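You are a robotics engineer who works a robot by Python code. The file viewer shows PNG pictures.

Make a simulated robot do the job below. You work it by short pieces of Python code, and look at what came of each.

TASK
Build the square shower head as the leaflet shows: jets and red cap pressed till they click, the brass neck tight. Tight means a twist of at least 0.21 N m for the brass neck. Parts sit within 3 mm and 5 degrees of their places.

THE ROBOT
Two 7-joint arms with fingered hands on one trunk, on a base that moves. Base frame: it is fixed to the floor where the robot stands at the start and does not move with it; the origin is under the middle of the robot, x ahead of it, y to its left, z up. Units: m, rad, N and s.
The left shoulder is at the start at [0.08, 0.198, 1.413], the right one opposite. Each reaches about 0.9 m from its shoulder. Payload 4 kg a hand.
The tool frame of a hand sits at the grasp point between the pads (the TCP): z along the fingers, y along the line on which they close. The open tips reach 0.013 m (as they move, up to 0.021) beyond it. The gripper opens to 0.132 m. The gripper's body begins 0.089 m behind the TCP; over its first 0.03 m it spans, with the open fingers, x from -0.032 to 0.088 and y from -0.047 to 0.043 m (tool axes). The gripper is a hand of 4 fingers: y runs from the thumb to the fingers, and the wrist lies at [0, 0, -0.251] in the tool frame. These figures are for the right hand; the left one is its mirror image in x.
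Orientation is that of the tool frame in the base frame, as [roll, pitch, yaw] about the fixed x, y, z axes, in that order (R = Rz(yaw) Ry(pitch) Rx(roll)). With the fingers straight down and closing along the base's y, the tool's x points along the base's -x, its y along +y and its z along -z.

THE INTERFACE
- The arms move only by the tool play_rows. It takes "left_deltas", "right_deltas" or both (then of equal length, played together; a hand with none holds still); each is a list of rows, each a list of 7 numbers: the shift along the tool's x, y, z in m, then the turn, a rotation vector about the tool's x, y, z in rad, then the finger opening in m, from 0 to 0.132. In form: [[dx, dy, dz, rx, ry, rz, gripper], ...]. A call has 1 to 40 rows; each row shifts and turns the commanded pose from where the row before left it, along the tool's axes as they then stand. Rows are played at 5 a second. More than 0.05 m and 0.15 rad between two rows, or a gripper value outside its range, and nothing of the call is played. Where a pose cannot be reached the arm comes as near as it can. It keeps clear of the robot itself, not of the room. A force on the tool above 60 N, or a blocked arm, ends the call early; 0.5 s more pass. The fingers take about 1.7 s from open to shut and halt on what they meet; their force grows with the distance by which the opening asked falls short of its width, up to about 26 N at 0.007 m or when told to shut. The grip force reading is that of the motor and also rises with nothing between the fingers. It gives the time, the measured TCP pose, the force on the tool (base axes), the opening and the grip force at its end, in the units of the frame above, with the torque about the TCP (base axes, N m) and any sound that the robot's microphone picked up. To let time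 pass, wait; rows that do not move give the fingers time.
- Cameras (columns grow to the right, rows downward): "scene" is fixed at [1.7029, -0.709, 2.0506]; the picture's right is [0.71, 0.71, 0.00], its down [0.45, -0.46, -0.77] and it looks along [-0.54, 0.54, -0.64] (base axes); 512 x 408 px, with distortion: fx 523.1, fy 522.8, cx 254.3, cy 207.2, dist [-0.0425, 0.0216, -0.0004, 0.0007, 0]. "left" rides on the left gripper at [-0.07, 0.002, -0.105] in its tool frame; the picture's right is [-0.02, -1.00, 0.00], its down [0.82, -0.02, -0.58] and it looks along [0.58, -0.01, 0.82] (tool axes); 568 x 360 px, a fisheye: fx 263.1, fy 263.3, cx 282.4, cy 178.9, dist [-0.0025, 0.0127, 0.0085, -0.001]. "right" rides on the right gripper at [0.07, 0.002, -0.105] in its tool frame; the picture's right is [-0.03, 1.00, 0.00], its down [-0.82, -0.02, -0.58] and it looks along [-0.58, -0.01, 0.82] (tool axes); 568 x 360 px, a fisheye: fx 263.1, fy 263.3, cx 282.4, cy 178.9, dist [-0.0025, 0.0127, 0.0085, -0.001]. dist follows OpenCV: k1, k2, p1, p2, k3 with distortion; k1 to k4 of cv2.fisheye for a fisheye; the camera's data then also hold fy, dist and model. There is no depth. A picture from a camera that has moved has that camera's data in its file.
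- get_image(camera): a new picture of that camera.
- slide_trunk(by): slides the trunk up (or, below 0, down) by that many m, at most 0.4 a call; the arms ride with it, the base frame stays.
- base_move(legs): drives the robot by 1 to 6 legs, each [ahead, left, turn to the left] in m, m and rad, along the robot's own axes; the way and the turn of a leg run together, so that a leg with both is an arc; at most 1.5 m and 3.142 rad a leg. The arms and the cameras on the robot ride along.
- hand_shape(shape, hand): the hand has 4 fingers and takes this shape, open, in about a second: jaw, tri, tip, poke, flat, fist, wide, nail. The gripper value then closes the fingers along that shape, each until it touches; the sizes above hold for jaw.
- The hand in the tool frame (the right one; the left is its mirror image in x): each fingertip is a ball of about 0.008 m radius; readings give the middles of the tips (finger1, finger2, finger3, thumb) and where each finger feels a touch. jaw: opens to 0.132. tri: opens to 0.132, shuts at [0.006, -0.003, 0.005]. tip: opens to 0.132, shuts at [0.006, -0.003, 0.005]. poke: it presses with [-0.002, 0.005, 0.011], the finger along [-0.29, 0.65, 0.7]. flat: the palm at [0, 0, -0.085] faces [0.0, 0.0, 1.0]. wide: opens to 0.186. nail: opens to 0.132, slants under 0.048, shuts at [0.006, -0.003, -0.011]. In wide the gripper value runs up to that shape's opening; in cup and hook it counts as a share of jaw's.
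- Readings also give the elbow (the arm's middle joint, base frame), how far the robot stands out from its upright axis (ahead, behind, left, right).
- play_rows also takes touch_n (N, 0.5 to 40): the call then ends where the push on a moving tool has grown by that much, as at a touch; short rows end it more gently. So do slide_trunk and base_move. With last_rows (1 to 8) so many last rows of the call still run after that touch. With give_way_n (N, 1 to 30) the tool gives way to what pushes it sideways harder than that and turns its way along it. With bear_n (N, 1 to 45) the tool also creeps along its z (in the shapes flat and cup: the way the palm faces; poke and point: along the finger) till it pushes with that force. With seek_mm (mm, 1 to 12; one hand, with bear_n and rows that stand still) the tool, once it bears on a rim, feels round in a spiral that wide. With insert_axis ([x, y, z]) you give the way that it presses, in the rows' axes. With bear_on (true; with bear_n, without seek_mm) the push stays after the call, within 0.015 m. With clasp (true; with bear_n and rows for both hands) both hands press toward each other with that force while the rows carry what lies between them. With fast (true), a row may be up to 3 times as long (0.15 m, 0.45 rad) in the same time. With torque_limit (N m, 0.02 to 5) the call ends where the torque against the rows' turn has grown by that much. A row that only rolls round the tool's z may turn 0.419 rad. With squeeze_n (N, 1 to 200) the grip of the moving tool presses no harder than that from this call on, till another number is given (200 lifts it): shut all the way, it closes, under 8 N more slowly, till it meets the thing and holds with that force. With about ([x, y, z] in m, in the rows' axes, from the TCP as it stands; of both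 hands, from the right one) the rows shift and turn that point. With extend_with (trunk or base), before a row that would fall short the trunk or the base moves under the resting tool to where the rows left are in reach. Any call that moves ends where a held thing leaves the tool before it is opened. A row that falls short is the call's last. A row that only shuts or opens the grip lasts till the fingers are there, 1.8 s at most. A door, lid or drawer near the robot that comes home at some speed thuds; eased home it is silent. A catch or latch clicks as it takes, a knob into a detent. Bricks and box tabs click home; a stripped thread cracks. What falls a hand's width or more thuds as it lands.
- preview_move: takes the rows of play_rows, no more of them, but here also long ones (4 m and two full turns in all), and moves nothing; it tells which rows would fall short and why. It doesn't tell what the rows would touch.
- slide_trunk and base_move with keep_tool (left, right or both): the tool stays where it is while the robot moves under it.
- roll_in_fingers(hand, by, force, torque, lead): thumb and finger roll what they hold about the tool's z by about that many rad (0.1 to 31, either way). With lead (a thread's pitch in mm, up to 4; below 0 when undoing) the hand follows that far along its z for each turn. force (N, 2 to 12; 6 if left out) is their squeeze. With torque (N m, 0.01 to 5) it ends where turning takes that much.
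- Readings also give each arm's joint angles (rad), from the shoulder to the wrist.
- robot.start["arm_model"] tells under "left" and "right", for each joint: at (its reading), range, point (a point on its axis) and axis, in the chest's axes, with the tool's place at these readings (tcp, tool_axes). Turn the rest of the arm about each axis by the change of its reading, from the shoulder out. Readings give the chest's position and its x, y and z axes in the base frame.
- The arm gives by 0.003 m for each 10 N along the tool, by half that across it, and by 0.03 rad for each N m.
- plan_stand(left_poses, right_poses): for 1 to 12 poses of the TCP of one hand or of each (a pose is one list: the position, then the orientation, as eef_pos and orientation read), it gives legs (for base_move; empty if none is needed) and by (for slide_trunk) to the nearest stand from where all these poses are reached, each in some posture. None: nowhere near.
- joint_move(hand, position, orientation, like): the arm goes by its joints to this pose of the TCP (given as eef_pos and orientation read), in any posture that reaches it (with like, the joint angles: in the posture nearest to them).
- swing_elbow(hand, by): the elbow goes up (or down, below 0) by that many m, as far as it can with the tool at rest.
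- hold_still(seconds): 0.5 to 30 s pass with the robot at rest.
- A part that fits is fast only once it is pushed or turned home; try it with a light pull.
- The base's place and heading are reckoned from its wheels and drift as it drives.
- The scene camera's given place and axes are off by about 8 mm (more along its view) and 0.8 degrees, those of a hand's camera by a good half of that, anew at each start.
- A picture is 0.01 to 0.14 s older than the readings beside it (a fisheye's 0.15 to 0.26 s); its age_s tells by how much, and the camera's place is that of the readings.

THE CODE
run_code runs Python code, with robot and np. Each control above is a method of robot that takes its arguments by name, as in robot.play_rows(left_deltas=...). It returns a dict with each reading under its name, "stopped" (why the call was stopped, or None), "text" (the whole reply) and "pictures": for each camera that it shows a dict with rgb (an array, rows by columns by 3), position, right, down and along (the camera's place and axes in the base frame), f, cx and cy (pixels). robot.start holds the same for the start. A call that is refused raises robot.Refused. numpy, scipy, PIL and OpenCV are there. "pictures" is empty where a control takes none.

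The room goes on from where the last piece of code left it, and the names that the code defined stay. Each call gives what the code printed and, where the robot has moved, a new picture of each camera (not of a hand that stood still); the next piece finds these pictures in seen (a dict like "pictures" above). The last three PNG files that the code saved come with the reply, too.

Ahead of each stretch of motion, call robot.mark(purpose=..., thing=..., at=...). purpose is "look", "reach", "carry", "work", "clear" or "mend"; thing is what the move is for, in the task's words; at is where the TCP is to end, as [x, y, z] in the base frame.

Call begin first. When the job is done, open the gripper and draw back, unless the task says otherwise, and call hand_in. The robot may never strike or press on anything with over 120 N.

Request:
begin()

```text
The code runs in /workdir/runs/start0.
t: 0.0
left_eef_pos: [0.3818, 0.2561, 0.9856]
left_orientation: [-3.141, 0.0, -3.141]
left_contact_force: [1.0, 0.5, 0.3]
left_moment: [-0.02, -0.01, 0.01]
left_finger_gap: 0.1319
left_grip_force: 0.1
left_shape: jaw
left_fingertips: [[-0.0179, 0.0729, 0.0046], [0.0177, 0.0735, 0.0054], [0.0178, -0.0739, 0.0052], [-0.0182, -0.0744, 0.0057]]
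left_joint angles: [0.192, -0.688, 1.218, 1.429, 1.033, -2.564, 2.412]
left_elbow: [0.0859, 0.1988, 1.1559]
right_eef_pos: [0.3843, -0.0588, 0.9859]
right_orientation: [-3.141, -0.003, 3.141]
right_contact_force: [-0.1, -0.4, -0.1]
right_moment: [0.05, -0.01, 0.01]
right_finger_gap: 0.1319
right_grip_force: 0.0
right_shape: jaw
right_fingertips: [[0.0186, 0.0739, 0.0046], [-0.0179, 0.0745, 0.0045], [-0.0178, -0.0738, 0.0045], [0.0184, -0.0734, 0.0047]]
right_joint angles: [-0.428, -0.419, 0.93, 1.536, 1.897, 2.808, 0.752]
right_elbow: [0.1234, -0.178, 1.1299]
trunk travel left (down, up): [-0.822, 0.018]
robot x, y, heading: [0.0031, 0.0002, -0.0]
stands out: [0.476, 0.275, 0.34, 0.299]
chest position: [0.0012, 0.0001, 1.4135]
chest axes: [[1.0, 0.0, -0.0012], [0.0, 1.0, -0.0004], [0.0012, 0.0004, 1.0]]
at 0 s; pictures: scene, right, left
```

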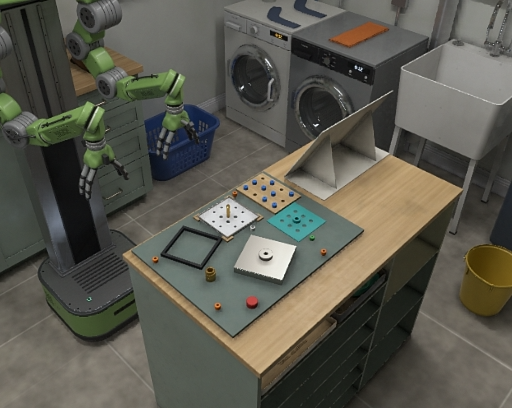

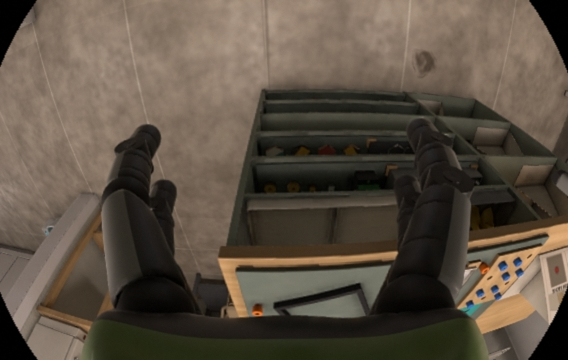

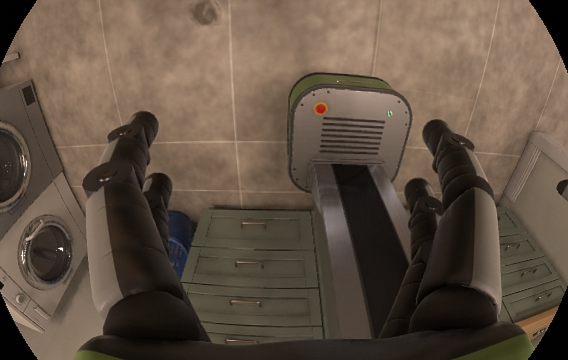

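```python
from PIL import Image
import cv2, json
print(robot.start.keys())
for k,v in robot.start.items():
    if k not in ('pictures','text'): print(k, v)
for c,p in robot.start['pictures'].items():
    print(c, {k:(v if k!='rgb' else v.shape) for k,v in p.items()})
p=robot.get_image(camera='scene')
print(p.keys())
im=robot.start['pictures']['scene']['rgb']
Image.fromarray(im[80:350,110:410]).resize((1500,1350),Image.LANCZOS).save('s1.png')
```

```text
dict_keys(['stopped', 'text', 't', 'left_eef_pos', 'left_orientation', 'left_contact_force', 'left_moment', 'left_finger_gap', 'left_grip_force', 'left_shape', 'left_fingertips', 'left_joint angles', 'left_elbow', 'right_eef_pos', 'right_orientation', 'right_contact_force', 'right_moment', 'right_finger_gap', 'right_grip_force', 'right_shape', 'right_fingertips', 'right_joint angles', 'right_elbow', 'trunk travel left (down, up)', 'robot x, y, heading', 'stands out', 'chest position', 'chest axes', 'pictures', 'arm_model'])
stopped None
t 0.0
left_eef_pos [0.3818, 0.2561, 0.9856]
left_orientation [-3.141, 0.0, -3.141]
left_contact_force [1.0, 0.5, 0.3]
left_moment [-0.02, -0.01, 0.01]
left_finger_gap 0.1319
left_grip_force 0.1
left_shape jaw
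left_fingertips [[-0.0179, 0.0729, 0.0046], [0.0177, 0.0735, 0.0054], [0.0178, -0.0739, 0.0052], [-0.0182, -0.0744, 0.0057]]
left_joint angles [0.192, -0.688, 1.218, 1.429, 1.033, -2.564, 2.412]
left_elbow [0.0859, 0.1988, 1.1559]
right_eef_pos [0.3843, -0.0588, 0.9859]
right_orientation [-3.141, -0.003, 3.141]
right_contact_force [-0.1, -0.4, -0.1]
right_moment [0.05, -0.01, 0.01]
right_finger_gap 0.1319
right_grip_force 0.0
right_shape jaw
right_fingertips [[0.0186, 0.0739, 0.0046], [-0.0179, 0.0745, 0.0045], [-0.0178, -0.0738, 0.0045], [0.0184, -0.0734, 0.0047]]
right_joint angles [-0.428, -0.419, 0.93, 1.536, 1.897, 2.808, 0.752]
right_elbow [0.1234, -0.178, 1.1299]
trunk travel left (down, up) [-0.822, 0.018]
robot x, y, heading [0.0031, 0.0002, -0.0]
stands out [0.476, 0.275, 0.34, 0.299]
chest position [0.0012, 0.0001, 1.4135]
chest axes [[1.0, 0.0, -0.0012], [0.0, 1.0, -0.0004], [0.0012, 0.0004, 1.0]]
arm_model {'left': {'at': [0.19234, -0.68714, 1.21754, 1.42908, 1.03376, -2.56389, 2.41239], 'range': [[-1.8675, 1.8675], [-1.15192, 2.16421], [-0.45379, 1.65806], [0.03491, 2.56563], [-2.86234, 2.86234], [-2.86234, 2.86234], [-3.00197, 3.00197]], 'point': [[0.0782, 0.197, 0.1004], [0.0783, 0.197, 0.0003], [-0.0261, 0.1767, -0.1297], [0.088, 0.1989, -0.2562], [0.1901, 0.2188, -0.2524], [0.3784, 0.2555, -0.1735], [0.3786, 0.2556, -0.2435]], 'axis': [[-0.0012, -0.0004, 1.0], [0.1911, -0.9816, -0.0001], [0.1911, -0.9816, -0.0001], [0.1911, -0.9816, -0.0001], [-0.9079, -0.1768, -0.3802], [-0.6471, -0.5774, 0.498], [-0.0022, -0.0014, 1.0]], 'slides': [False, False, False, False, False, False, False], 'tcp': [0.379, 0.2558, -0.4248], 'tool_axes': [[-1.0, 0.0005, -0.0022], [0.0005, 1.0, 0.0014], [0.0022, 0.0014, -1.0]]}, 'right': {'at': [-0.42691, -0.4194, 0.93061, 1.53606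, 1.8963, 2.80754, 0.75241], 'range': [[-1.8675, 1.8675], [-1.15192, 2.16421], [-0.45379, 1.65806], [0.03491, 2.56563], [-2.86234, 2.86234], [-2.86234, 2.86234], [-3.00197, 3.00197]], 'point': [[0.0782, -0.1981, 0.1002], [0.0783, -0.198, 0.0002], [0.0163, -0.2263, -0.1533], [0.1198, -0.1792, -0.282], [0.2138, -0.1364, -0.2691], [0.3815, -0.0601, -0.1737], [0.3816, -0.0601, -0.2437]], 'axis': [[0.0012, 0.0004, -1.0], [0.4141, -0.9102, 0.0002], [0.4141, -0.9102, 0.0002], [0.4141, -0.9102, 0.0002], [0.8083, 0.3678, 0.4597], [0.633, 0.5921, -0.4987], [0.0015, 0.0009, -1.0]], 'slides': [False, False, False, False, False, False, False], 'tcp': [0.3819, -0.0599, -0.4251], 'tool_axes': [[-1.0, 0.0002, -0.0015], [0.0002, 1.0, 0.0009], [0.0015, 0.0009, -1.0]]}}
scene {'position': array([ 1.7029, -0.709 ,  2.0506]), 'right': array([0.7089, 0.7053, 0.    ]), 'down': array([ 0.4535, -0.4558, -0.7659]), 'along': array([-0.5402,  0.543 , -0.6429]), 'f': 523.1, 'cx': 254.3, 'cy': 207.2, 'fy': 522.8, 'dist': array([-0.0425,  0.0216, -0.0004,  0.0007,  0.    ]), 'model': 'radial', 'age_s': 0.034, 'rgb': (408, 512, 3)}
right {'position': array([ 0.3138, -0.0558,  1.0928]), 'right': array([2.550e-02, 9.997e-01, 3.000e-04]), 'down': array([ 0.816 , -0.021 ,  0.5778]), 'along': array([ 0.5776, -0.0145, -0.8162]), 'f': 263.1, 'cx': 282.4, 'cy': 178.9, 'fy': 263.3, 'dist': array([-0.0025,  0.0127,  0.0085, -0.001 ]), 'model': 'fisheye', 'age_s': 0.237, 'rgb': (360, 568, 3)}
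left {'position': array([0.4504, 0.2588, 1.0912]), 'right': array([ 0.0266, -0.9997, -0.0018]), 'down': array([-0.8157, -0.0228,  0.578 ]), 'along': array([-0.5779, -0.0139, -0.816 ]), 'f': 263.1, 'cx': 282.4, 'cy': 178.9, 'fy': 263.3, 'dist': array([-0.0025,  0.0127,  0.0085, -0.001 ]), 'model': 'fisheye', 'age_s': 0.182, 'rgb': (360, 568, 3)}
dict_keys(['stopped', 'text', 'taken', 'pictures'])
at 0 s; pictures: s1.png
```

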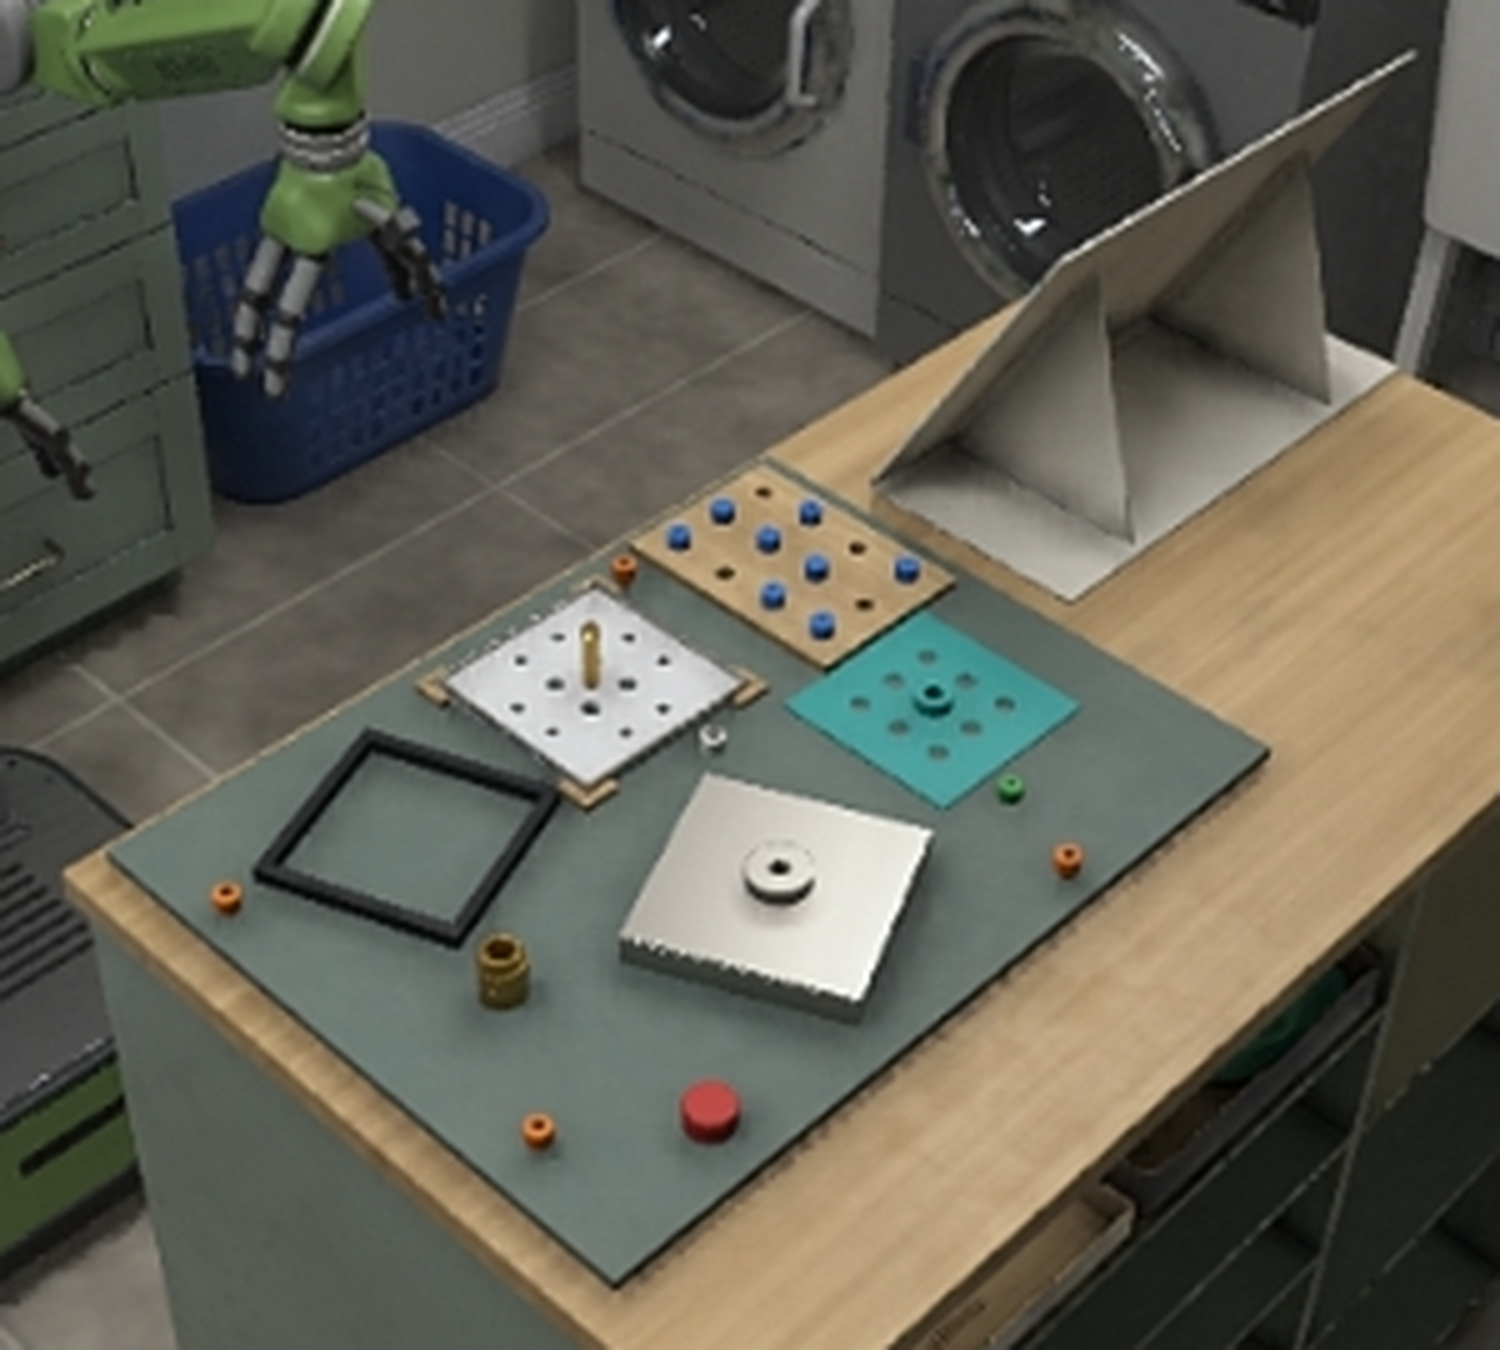

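```python
from scipy.spatial.transform import Rotation as Rot
from scipy.optimize import least_squares
def K(c): return np.array([[c['f'],0,c['cx']],[0,c.get('fy',c['f']),c['cy']],[0,0,1.]])
def Rc(c):
    M=np.array([c['right'],c['down'],c['along']],float)
    U,_,Vt=np.linalg.svd(M); return U@Vt
def proj(c,P):
    P=np.atleast_2d(np.array(P,float)); X=(P-c['position'])@Rc(c).T
    if c.get('model')=='fisheye':
        r=np.hypot(X[:,0],X[:,1]); th=np.arctan2(r,X[:,2]); k=c['dist']
        td=th*(1+k[0]*th**2+k[1]*th**4+k[2]*th**6+k[3]*th**8)
        s=td/np.maximum(r,1e-12)
        return np.stack([c['f']*X[:,0]*s+c['cx'],c['fy']*X[:,1]*s+c['cy']],1)
    uv,_=cv2.projectPoints(X.reshape(-1,1,3),np.zeros(3),np.zeros(3),K(c),np.array(c['dist'],float))
    return uv.reshape(-1,2)
def rays(c,uv):
    uv=np.atleast_2d(np.array(uv,float))
    if c.get('model')=='fisheye':
        x=(uv[:,0]-c['cx'])/c['f']; y=(uv[:,1]-c['cy'])/c['fy']; td=np.hypot(x,y); th=td.copy(); k=c['dist']
        for _ in range(15):
            f=th*(1+k[0]*th**2+k[1]*th**4+k[2]*th**6+k[3]*th**8)-td
            df=1+3*k[0]*th**2+5*k[1]*th**4+7*k[2]*th**6+9*k[3]*th**8
            th=th-f/df
        s=np.sin(th)/np.maximum(td,1e-12)
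        d=np.stack([x*s,y*s,np.cos(th)],1)
    else:
        n=cv2.undistortPoints(uv.reshape(-1,1,2),K(c),np.array(c['dist'],float)).reshape(-1,2)
        d=np.c_[n,np.ones(len(n))]; d/=np.linalg.norm(d,axis=1)[:,None]
    return d@Rc(c)
def onz(c,uv,z):
    d=rays(c,uv); t=(z-c['position'][2])/d[:,2]
    return c['position']+d*t[:,None]
def tri(obs):
    A=np.zeros((3,3)); b=np.zeros(3)
    for c,uv in obs:
        d=rays(c,uv)[0]; M=np.eye(3)-np.outer(d,d); A+=M; b+=M@c['position']
    P=np.linalg.solve(A,b)
    return P,[np.round(proj(c,P)[0]-np.array(uv),1) for c,uv in obs]
def shot(cam,n=1):
    acc=None
    for i in range(n):
        c=robot.get_image(camera=cam)['pictures'][cam]
        acc=c['rgb'].astype(float) if acc is None else acc+c['rgb']
    c=dict(c); c['rgb']=np.clip(acc/n+0.5,0,255).astype(np.uint8); c['f32']=(acc/n).astype(np.float32)
    return c
def crop(c,x0,y0,x1,y1,s,name,grid=True,pts=None,gain=1.0,gamma=1.0):
    im=c['rgb'] if isinstance(c,dict) else c
    a=im[y0:y1,x0:x1].astype(float)
    a=np.clip(255*((a*gain/255)**gamma),0,255).astype(np.uint8)
    a=cv2.resize(a,None,fx=s,fy=s,interpolation=cv2.INTER_CUBIC)
    a=np.ascontiguousarray(a)
    if grid:
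        st=10 if s>=5 else 20 if s>=3 else 50
        for x in range((x0//st+1)*st,x1,st):
            X=int((x-x0+0.5)*s); cv2.line(a,(X,0),(X,8),(255,255,0),1); cv2.putText(a,str(x),(X-12,20),0,0.4,(255,255,0),1)
        for y in range((y0//st+1)*st,y1,st):
            Y=int((y-y0+0.5)*s); cv2.line(a,(0,Y),(8,Y),(255,255,0),1); cv2.putText(a,str(y),(10,Y+4),0,0.4,(255,255,0),1)
    if pts is not None:
        for u,v in pts:
            cv2.drawMarker(a,(int(round((u-x0+0.5)*s)),int(round((v-y0+0.5)*s))),(255,0,255),0,7,1)
    Image.fromarray(a).save(name)
S0=shot('scene',12); R0=shot('right',8)
crop(S0,120,160,380,345,6,'s1.png')
crop(R0,200,200,568,360,4,'r1.png')
```

```text
at 0 s; pictures: s1.png, r1.png
```

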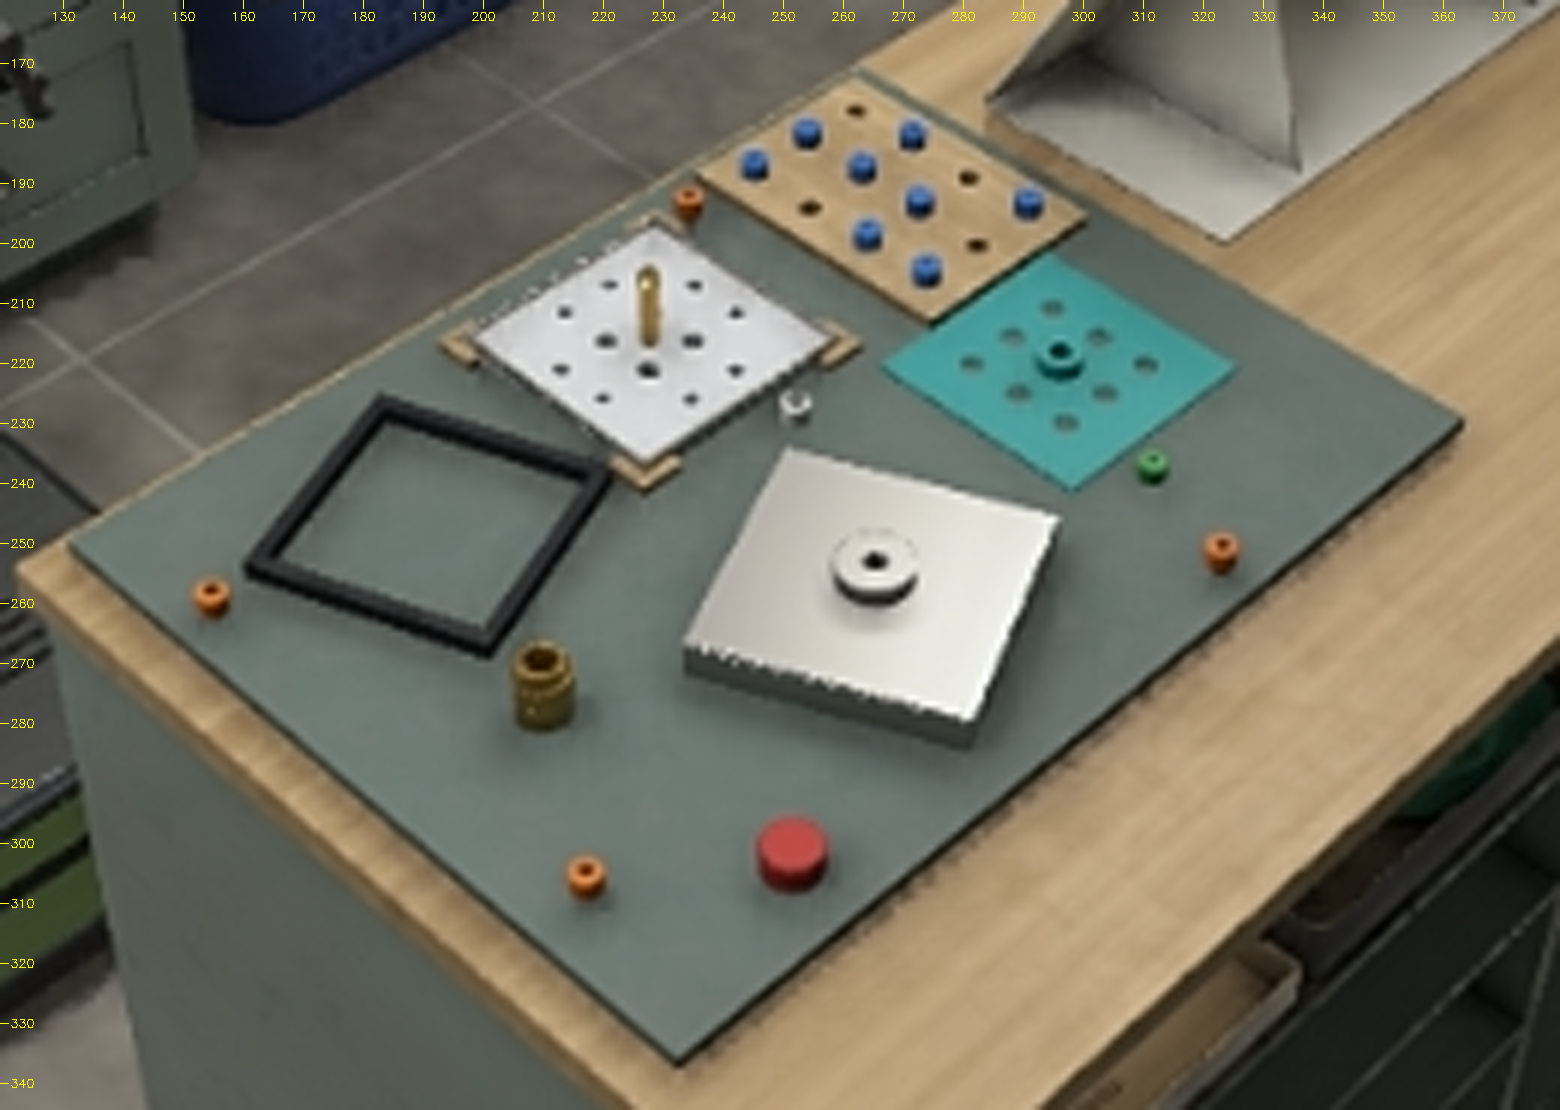

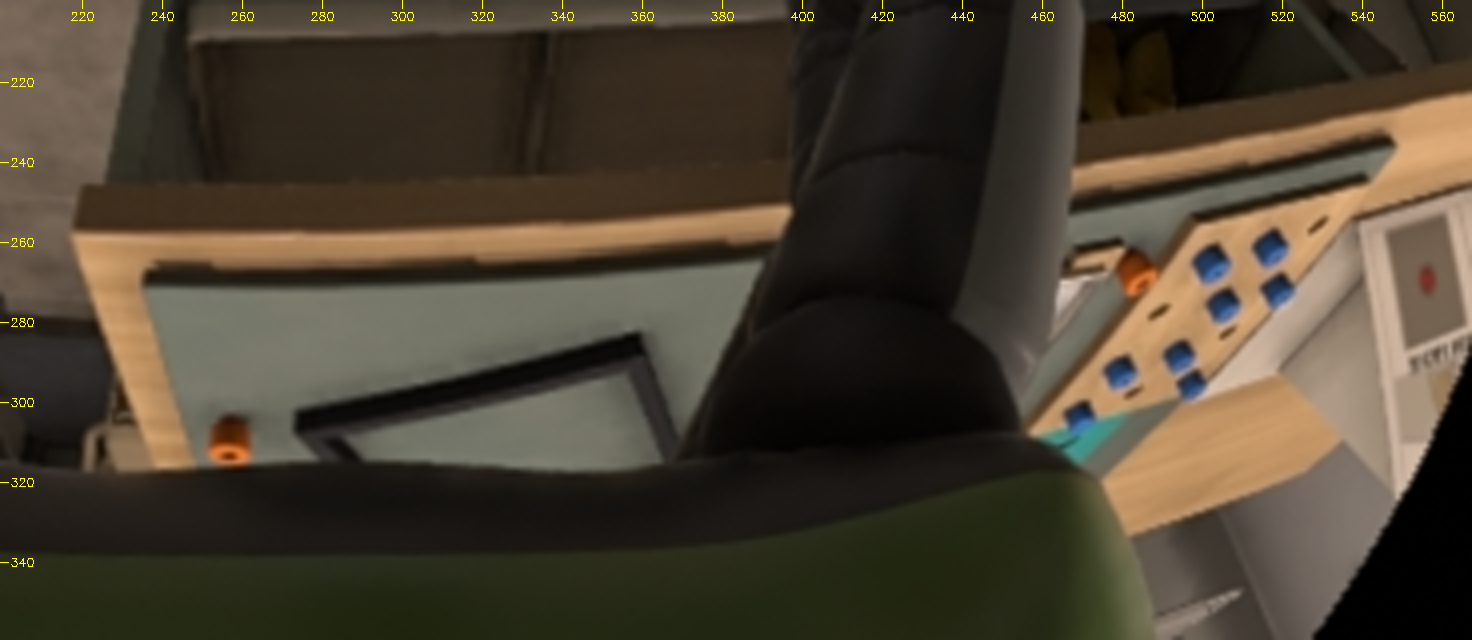

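```python
for n,a,b in [('matc1',(131,250.5),(236,270)),('matc2',(262.5,171),(547.5,238)),('orange',(154.6,258),(256.5,313.3)),('tablec',(122,254),(218,257)),('blue',(245.2,186),(503,266.5)),('orange2',(234.3,192),(486,270.5)),('gask',(183,225.5),(359,288))]:
    print(n,tri([(S0,a),(R0,b)]))
```

```text
matc1 (array([ 0.60206694, -0.13836821,  0.88722672]), [array([ 4. , -1.7]), array([-9.5, -3.3])])
matc2 (array([0.60383846, 0.43943124, 0.89478946]), [array([ 0. , -0.2]), array([-0.4, -0.1])])
orange (array([ 0.6962438 , -0.11668692,  0.90649754]), [array([ 3.2, -2. ]), array([-6.9, -2.6])])
tablec (array([ 0.58717438, -0.16293542,  0.87726417]), [array([ 4.4, -1.5]), array([-9.9, -3.3])])
blue (array([0.6375713 , 0.31620963, 0.91013657]), [array([ 0.1, -0.3]), array([-0.6, -0.2])])
orange2 (array([0.63366289, 0.26733731, 0.91075044]), [array([ 0.3, -0.9]), array([-1.8, -0.7])])
gask (array([0.63543315, 0.03749257, 0.9026644 ]), [array([ 1.4, -1.6]), array([-4.4, -1.8])])
at 0 s; pictures: none, as the robot has not moved
```

```python
Z=0.89
items={'mat1':(131,250.5),'mat2':(262.5,171),'mat3':(363.5,230),'mat4':(232.5,336),'plateL':(198.5,216),'plateT':(228.5,197.5),'plateR':(258,216.5),'plateB':(227,236.5),'stud':(227.7,216.5),'gask1':(183,227),'gask2':(222,238.5),'gask3':(201,268),'gask4':(160.5,254.5),'cover1':(233.5,271.5),'cover2':(281,284),'teal1':(266.5,220.7),'teal2':(298,241),'teal3':(325.5,221),'tealc':(296,221),'neck':(210,278),'cap':(251.5,304),'white':(252,228),'green':(311.5,238),'o1':(154.6,260.5),'o2':(217,307.5),'o3':(323,253.5),'o4':(234.3,195),'rack1':(235.5,189),'rack2':(274.5,213.5),'rack3':(300.5,196),'leafA':(284,176),'leafB':(323.5,199.5),'leafC':(389.5,154),'tab1':(122,254),'tab2':(260,372),'tab3':(462,190)}
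for k,v in items.items(): print(k,onz(S0,v,Z)[0].round(3))
crop(S0,260,70,480,220,6,'s2.png')
```

```text
mat1 [ 0.602 -0.153  0.89 ]
mat2 [0.6   0.443 0.89 ]
mat3 [1.064 0.441 0.89 ]
mat4 [ 1.064 -0.15   0.89 ]
plateL [0.627 0.105 0.89 ]
plateT [0.626 0.245 0.89 ]
plateR [0.771 0.245 0.89 ]
plateB [0.769 0.104 0.89 ]
stud [0.699 0.173 0.89 ]
gask1 [0.633 0.033 0.89 ]
gask2 [0.765 0.086 0.89 ]
gask3 [ 0.816 -0.046  0.89 ]
gask4 [ 0.682 -0.098  0.89 ]
cover1 [0.896 0.013 0.89 ]
cover2 [1.031 0.077 0.89 ]
teal1 [0.806 0.25  0.89 ]
teal2 [0.946 0.25  0.89 ]
teal3 [0.947 0.388 0.89 ]
tealc [0.877 0.319 0.89 ]
neck [ 0.866 -0.054  0.89 ]
cap [ 1.023 -0.037  0.89 ]
white [0.798 0.19  0.89 ]
green [0.968 0.292 0.89 ]
o1 [ 0.69  -0.127  0.89 ]
o2 [ 0.963 -0.114  0.89 ]
o3 [1.039 0.263 0.89 ]
o4 [0.63  0.269 0.89 ]
rack1 [0.608 0.296 0.89 ]
rack2 [0.8   0.296 0.89 ]
rack3 [0.8  0.43 0.89]
leafA [0.679 0.477 0.89 ]
leafB [0.87  0.473 0.89 ]
leafC [0.875 0.878 0.89 ]
tab1 [ 0.595 -0.182  0.89 ]
tab2 [ 1.193 -0.176  0.89 ]
tab3 [1.191 0.869 0.89 ]
at 0 s; pictures: s2.png
```

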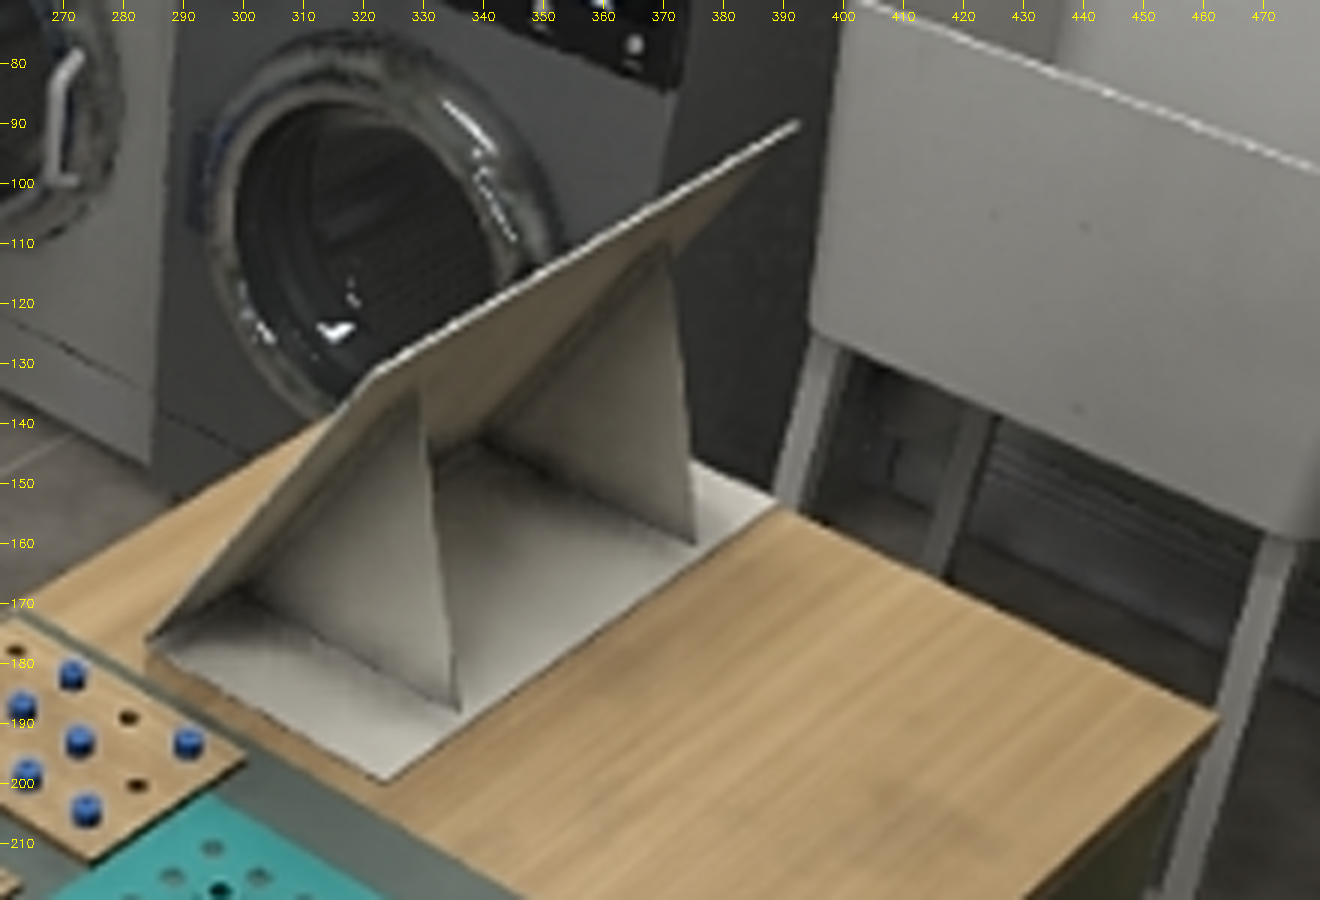

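```python
L0=shot('left',4)
print('led',tri([(S0,(88.5,298.5)),(L0,(390,114))]))
def onplane(c,uv,p0,n):
    d=rays(c,uv); n=np.array(n,float); t=((np.array(p0)-c['position'])@n)/(d@n); return c['position']+d*t[:,None]
print('leaf top',onplane(S0,(322,131),(0,0.475,0),(0,1,0)),onplane(S0,(392.5,90),(0,0.878,0),(0,1,0)))
for z in (0.05,0.15,0.25): print(z,onz(L0,[(338,73),(338,82),(290,130),(410,130)],z).round(3).tolist())
print('cab foot',onz(R0,[(263,90),(410,93)],0).round(3))
crop(S0,20,220,200,408,6,'s2.png'); crop(L0,260,50,440,220,6,'l1.png')
```

```text
led (array([ 0.12868248, -0.14900557,  0.24256333]), [array([4. , 1.9]), array([2.5, 4.7])])
leaf top [[0.83369545 0.475      1.15327647]] [[0.8371383  0.878      1.15377688]]
0.05 [[0.236, 0.033, 0.05], [0.199, 0.029, 0.05], [-0.027, 0.215, 0.05], [0.008, -0.345, 0.05]]
0.15 [[0.257, 0.055, 0.15], [0.223, 0.051, 0.15], [0.019, 0.219, 0.15], [0.051, -0.287, 0.15]]
0.25 [[0.277, 0.076, 0.25], [0.247, 0.073, 0.25], [0.065, 0.223, 0.25], [0.093, -0.229, 0.25]]
cab foot [[ 0.623 -0.146  0.   ]
 [ 0.622  0.519  0.   ]]
at 0 s; pictures: s2.png, l1.png
```

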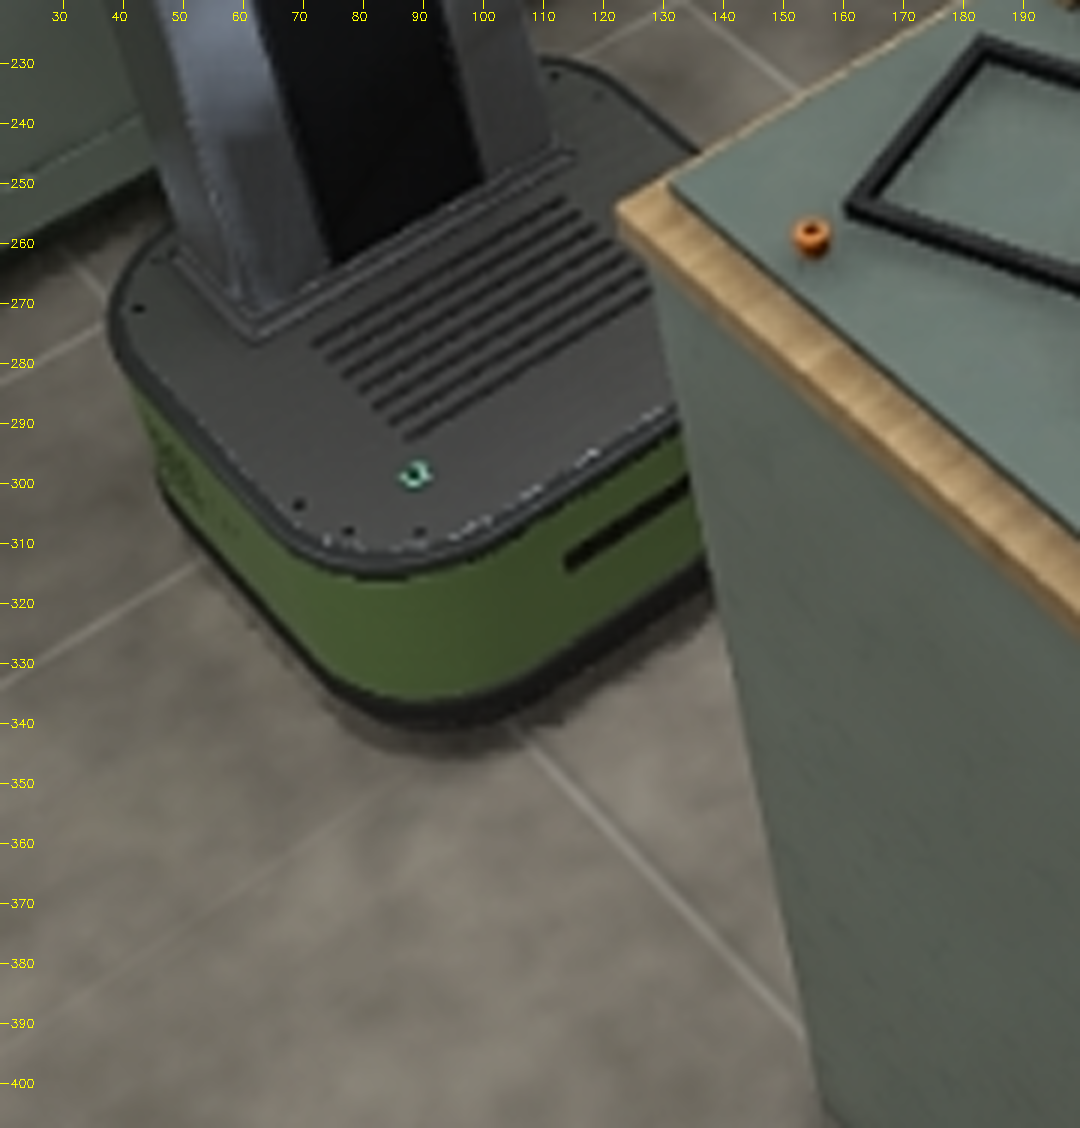

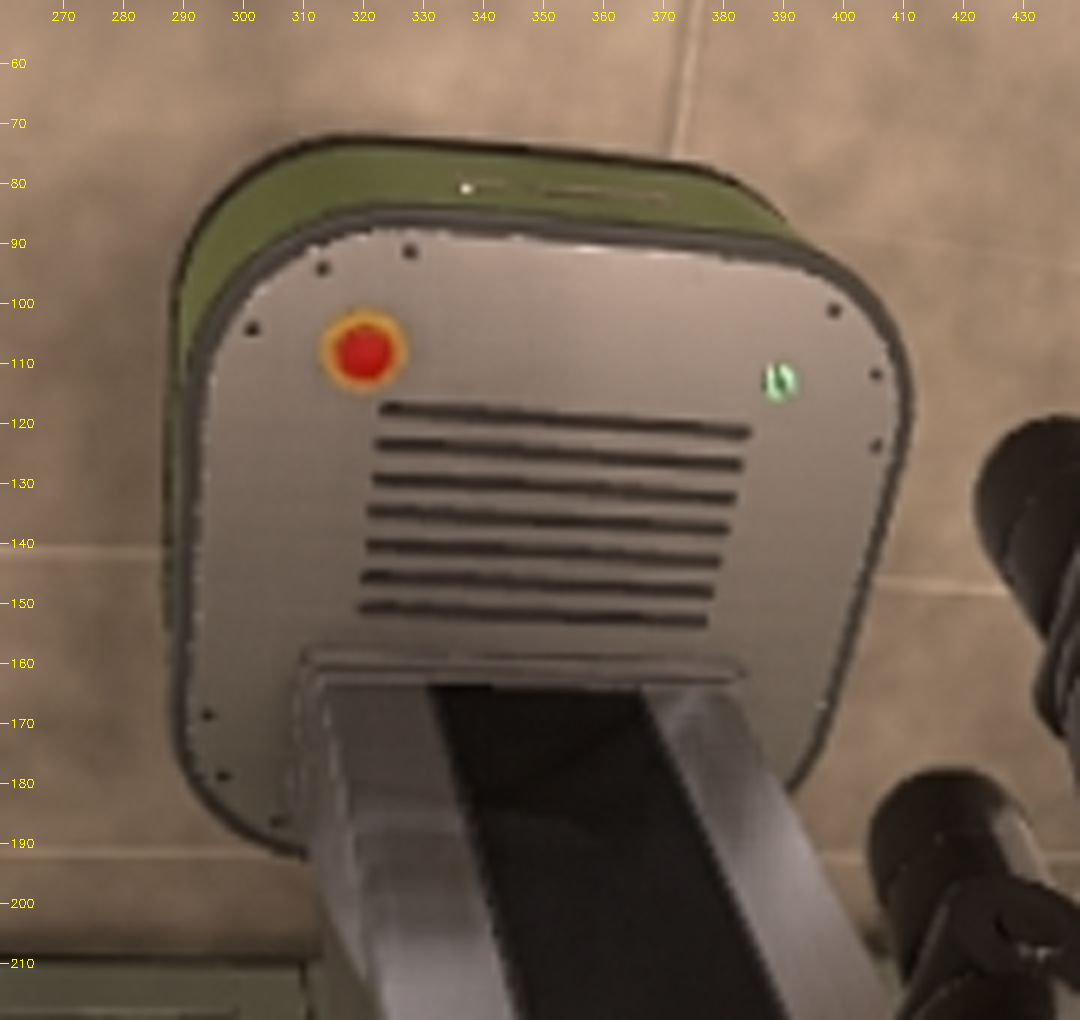

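```python
AM=robot.start['arm_model']
def fk(h,q,full=False):
    m=AM[h]; R=np.eye(3); t=np.zeros(3); pts=[]
    for i in range(7):
        a=np.array(m['axis'][i]); a=a/np.linalg.norm(a); p=np.array(m['point'][i])
        pts.append(R@p+t)
        Ri=Rot.from_rotvec(a*(q[i]-m['at'][i])).as_matrix()
        t=R@(p-Ri@p)+t; R=R@Ri
    P=R@np.array(m['tcp'])+t; T=R@np.array(m['tool_axes']).T
    return (P,T,np.array(pts)) if full else (P,T)
def ik(h,P,T,q0,chest,w=0.003):
    lo,hi=np.array(AM[h]['range']).T; lo=lo+0.03; hi=hi-0.03
    q0=np.clip(np.array(q0,float),lo+1e-4,hi-1e-4)
    def f(q):
        p,t=fk(h,q)
        return np.r_[(p+chest-P),0.25*Rot.from_matrix(t@T.T).as_rotvec(),w*(q-q0)]
    r=least_squares(f,q0,bounds=(lo,hi),xtol=1e-6,ftol=1e-8)
    e=f(r.x); return r.x,np.linalg.norm(e[:3]),np.linalg.norm(e[3:6])*4
def Rdown(yaw=0,lean=0,leandir=0):
    # yaw 0 = start orientation; lean tips the fingers toward leandir
    T=Rot.from_euler('z',yaw,degrees=True).as_matrix()@np.diag([-1.,1,-1])
    a=np.radians(leandir); ax=np.array([np.sin(a),-np.cos(a),0])
    return Rot.from_rotvec(ax*np.radians(lean)).as_matrix()@T
print(Rdown(0,90)[:,2])
qL0=np.array(AM['left']['at']); qR0=np.array(AM['right']['at'])
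for h,q in (('left',qL0),('right',qR0)):
    print(h,fk(h,q)[0])
for bz in (1.4135,1.33,1.27):
  chest=np.array([0.33,0.15,bz])
  print('chest',bz)
  for h,q0,tg in (('left',qL0,[(0.7,0.173),(0.63,0.32),(0.78,0.41),(0.877,0.319),(0.968,0.292),(1.039,0.263)]),('right',qR0,[(0.7,0.173),(0.69,-0.127),(0.963,-0.114),(1.023,-0.037),(0.93,0.11),(0.866,-0.054)])):
    for x,y in tg:
        q,ep,er=ik(h,np.array([x,y,0.90]),Rdown(0),q0,chest)
        print(h,(x,y),q.round(2),round(ep,4),round(er,3),(fk(h,q,True)[2][3]+chest).round(2))
```

```text
[ 1.00000000e+00  0.00000000e+00 -2.22044605e-16]
left [ 0.379   0.2558 -0.4248]
right [ 0.3819 -0.0599 -0.4251]
chest 1.4135
left (0.7, 0.173) [-0.54 -0.5   1.    1.23  0.75 -2.16  2.86] 0.0 0.0 [0.44 0.33 1.14]
left (0.63, 0.32) [-0.12 -0.89  0.95  1.65  0.73 -2.13  2.43] 0.0 0.0 [0.33 0.36 1.14]
left (0.78, 0.41) [ 0.17 -0.3   0.87  1.19  0.77 -2.19  2.17] 0.0 0.0 [0.48 0.36 1.13]
left (0.877, 0.319) [-0.06  0.1   0.68  0.89  0.7  -2.07  2.33] 0.0001 0.0 [0.57 0.34 1.15]
left (0.968, 0.292) [-0.1   0.67  0.26  0.56  0.56 -1.8   2.23] 0.0003 0.001 [0.67 0.32 1.21]
left (1.039, 0.263) [-0.13  1.16 -0.2   0.33  0.41 -1.43  2.11] 0.0229 0.081 [0.72 0.31 1.28]
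right (0.7, 0.173) [-0.65 -0.19  0.57  1.47  2.28  2.33  1.36] 0.0001 0.0 [ 0.46 -0.01  1.11]
right (0.69, -0.127) [ 0.27 -0.5   0.7   1.63  2.3   2.31  0.45] 0.0 0.0 [ 0.4  -0.04  1.11]
right (0.963, -0.114) [0.12 0.67 0.18 0.68 2.55 1.86 0.86] 0.0002 0.001 [ 0.66 -0.08  1.2 ]
right (1.023, -0.037) [-0.02  1.15 -0.2   0.34  2.71  1.48  1.16] 0.0118 0.042 [ 0.72 -0.04  1.28]
right (0.93, 0.11) [-0.29  0.58  0.23  0.77  2.52  1.92  1.24] 0.0002 0.0 [0.64 0.02 1.18]
right (0.866, -0.054) [0.01 0.13 0.5  1.11 2.38 2.17 0.8 ] 0.0001 0.0 [ 0.56 -0.05  1.13]
chest 1.33
left (0.7, 0.173) [-0.54 -0.69  1.45  1.08  0.86 -2.33  2.97] 0.0001 0.0 [0.44 0.33 1.1 ]
left (0.63, 0.32) [-0.12 -1.01  1.2   1.73  0.96 -2.47  2.65] 0.0 0.0 [0.33 0.36 1.08]
left (0.78, 0.41) [ 0.17 -0.37  1.12  1.19  1.   -2.52  2.4 ] 0.0 0.0 [0.49 0.36 1.07]
left (0.877, 0.319) [-0.06  0.06  0.9   0.92  0.9  -2.39  2.53] 0.0001 0.0 [0.58 0.34 1.09]
left (0.968, 0.292) [-0.1   0.57  0.5   0.66  0.74 -2.14  2.41] 0.0002 0.0 [0.66 0.32 1.14]
left (1.039, 0.263) [-0.13  1.27 -0.18  0.34  0.51 -1.67  2.21] 0.0073 0.028 [0.73 0.3  1.23]
right (0.7, 0.173) [-0.65 -0.25  0.8   1.49  1.89  2.81  0.97] 0.0 0.0 [ 0.47 -0.    1.04]
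right (0.69, -0.127) [ 0.27 -0.64  1.06  1.59  2.02  2.67  0.17] 0.0 0.0 [ 0.41 -0.05  1.06]
right (0.963, -0.114) [0.12 0.59 0.36 0.82 2.35 2.22 0.66] 0.0001 0.0 [ 0.66 -0.08  1.12]
right (1.023, -0.037) [-0.02  1.05  0.    0.49  2.54  1.87  0.99] 0.0006 0.002 [ 0.72 -0.04  1.2 ]
right (0.93, 0.11) [-0.29  0.53  0.39  0.9   2.31  2.29  1.03] 0.0001 0.0 [0.64 0.02 1.11]
right (0.866, -0.054) [0.01 0.09 0.7  1.16 2.12 2.55 0.53] 0.0 0.0 [ 0.57 -0.05  1.07]
chest 1.27
left (0.7, 0.173) [-0.51 -0.78  1.63  1.08  0.94 -2.42  2.97] 0.012 0.059 [0.44 0.33 1.07]
left (0.63, 0.32) [-0.12 -1.12  1.43  1.72  1.2  -2.75  2.89] 0.0001 0.0 [0.34 0.36 1.05]
left (0.78, 0.41) [ 0.17 -0.45  1.41  1.05  1.15 -2.7   2.56] 0.0 0.0 [0.49 0.36 1.05]
left (0.877, 0.319) [-0.06  0.04  1.1   0.83  1.06 -2.6   2.69] 0.0 0.0 [0.58 0.34 1.07]
left (0.968, 0.292) [-0.1   0.56  0.62  0.67  0.88 -2.36  2.55] 0.0001 0.0 [0.67 0.32 1.1 ]
left (1.039, 0.263) [-0.13  1.25 -0.06  0.38  0.61 -1.9   2.31] 0.0012 0.005 [0.73 0.3  1.19]
right (0.7, 0.173) [-0.65 -0.46  1.35  1.16  1.87  2.83  0.95] 0.0 0.0 [ 0.47 -0.    1.04]
right (0.69, -0.127) [ 0.27 -0.84  1.48  1.4   1.91  2.8   0.06] 0.0001 0.0 [ 0.41 -0.05  1.04]
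right (0.963, -0.114) [0.12 0.59 0.48 0.84 2.18 2.47 0.49] 0.0001 0.0 [ 0.67 -0.08  1.08]
right (1.023, -0.037) [-0.02  0.98  0.15  0.6   2.4   2.15  0.84] 0.0003 0.001 [ 0.72 -0.04  1.14]
right (0.93, 0.11) [-0.29  0.54  0.5   0.92  2.11  2.55  0.84] 0.0001 0.0 [0.65 0.02 1.07]
right (0.866, -0.054) [0.01 0.04 0.98 1.01 1.92 2.78 0.34] 0.0 0.0 [ 0.58 -0.05  1.05]
at 0 s; pictures: none, as the robot has not moved
```

```python
from scipy.spatial.transform import Slerp
ST=dict(robot.start)
def upd(r,show=True):
    for k,v in r.items():
        if k not in('pictures',): ST[k]=v
    if show: brief(r)
    return r
def brief(r):
    print('t',r.get('t'),'stopped:',r.get('stopped'))
    for h in('left','right'):
        if h+'_eef_pos' in r: print(' ',h,r[h+'_eef_pos'],r[h+'_orientation'],'F',r[h+'_contact_force'],'M',r[h+'_moment'],'gap',r[h+'_finger_gap'],'gf',r[h+'_grip_force'])
    known=('t:','left_','right_','trunk travel','robot x','stands out','chest ')
    for l in r['text'].split('\n'):
        if not l.startswith(known) or 'touch' in l or 'mean' in l: print('  >',l)
def pose(h):
    return np.array(ST[h+'_eef_pos'],float),Rot.from_euler('xyz',ST[h+'_orientation']).as_matrix()
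GR={'left':0.132,'right':0.132}
def mkrows(h,wps,step=0.04,rstep=0.13,n=None,start=None,g0=None,ease=True):
    # wps: list of (P,T,grip); one flowing path through them
    P,T=start if start is not None else pose(h); g=GR[h] if g0 is None else g0
    Ps=[P];Ts=[T];gs=[g]
    for w in wps:
        Ps.append(np.array(w[0],float) if w[0] is not None else Ps[-1]); Ts.append(w[1] if w[1] is not None else Ts[-1]); gs.append(w[2] if len(w)>2 and w[2] is not None else gs[-1])
    L=[max(np.linalg.norm(Ps[i+1]-Ps[i])/step,Rot.from_matrix(Ts[i].T@Ts[i+1]).magnitude()/rstep,1e-3) for i in range(len(wps))]
    cum=np.r_[0,np.cumsum(L)]
    N=n or max(1,int(np.ceil(cum[-1]))+(1 if ease and cum[-1]>2 else 0))
    if ease and N>3:
        v=np.ones(N); v[0]=v[-1]=0.5; s=np.cumsum(v)/v.sum()*cum[-1]
    else: s=np.arange(1,N+1)/N*cum[-1]
    s=np.minimum(s,cum[-1])
    sl=Slerp(cum,Rot.from_matrix(np.array(Ts))); Ps=np.array(Ps)
    rows=[]
    for u in s:
        p=np.array([np.interp(u,cum,Ps[:,k]) for k in range(3)]); t=sl(u).as_matrix()
        rows.append([*(T.T@(p-P)),*Rot.from_matrix(T.T@t).as_rotvec(),float(np.interp(u,cum,gs))]); P,T=p,t
    return [[float(x) for x in r] for r in rows]
def play(left=None,right=None,show=True,**kw):
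    a={}
    if left is not None: a['left_deltas']=left
    if right is not None: a['right_deltas']=right
    r=robot.play_rows(**a,**kw)
    if left is not None: GR['left']=left[-1][6]
    if right is not None: GR['right']=right[-1][6]
    return upd(r,show)
def prev(left=None,right=None):
    a={}
    if left is not None: a['left_deltas']=left
    if right is not None: a['right_deltas']=right
    print(robot.preview_move(**a)['text'])
CAMOFF={'left':np.array([-0.07,0.002,-0.105]),'right':np.array([0.07,0.002,-0.105])}
LC=np.array([0.757,0.677,1.022]); LN=np.array([-0.866,0,0.5])
Tl=Rot.from_euler('z',12,degrees=True).as_matrix()@Rdown(0,84)
camP=LC+0.31*LN+np.array([0,-0.05,0]); Pl=camP-Tl@CAMOFF['left']
print(Pl, ik('left',Pl,Tl,qL0,np.array(ST['chest position'])))
rows=mkrows('left',[(Pl,Tl,0.132)]); print(len(rows)); prev(left=rows)
```

```text
[0.58394159 0.64523355 1.09640798] (array([ 0.99054666,  0.21829359,  0.43036344,  0.99014995,  1.60002617,
       -0.93210462,  0.44810807]), np.float64(0.00017748068280563586), np.float64(0.0009657179401419472))
13
every row is in reach
left fingertips at the last pose, as now bent (base frame): [[0.574, 0.719, 1.116], [0.571, 0.718, 1.081], [0.601, 0.573, 1.08], [0.605, 0.574, 1.116]]
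at 0 s; pictures: scene
```

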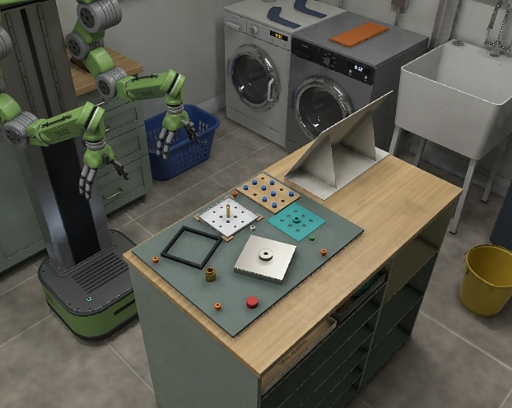

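```python
robot.mark(purpose='look',thing='leaflet',at=Pl.tolist())
r=play(left=rows)
L1=shot('left',10)
crop(L1,100,0,470,300,4,'l1.png',grid=False)
```

```text
t 3.1 stopped: None
  left [0.5846, 0.6468, 1.0996] [3.141, 1.467, -2.932] F [0.5, -0.7, 0.1] M [0.0, 0.03, -0.01] gap 0.1319 gf 0.0
  right [0.3845, -0.0575, 0.9869] [-3.141, -0.003, 3.141] F [-0.5, 0.4, -0.2] M [-0.03, -0.01, 0.02] gap 0.1319 gf 0.2
  > left joints allow a turn about the tool's z of: [3.491, -2.967]
at 3 s; pictures: scene, left, l1.png
```

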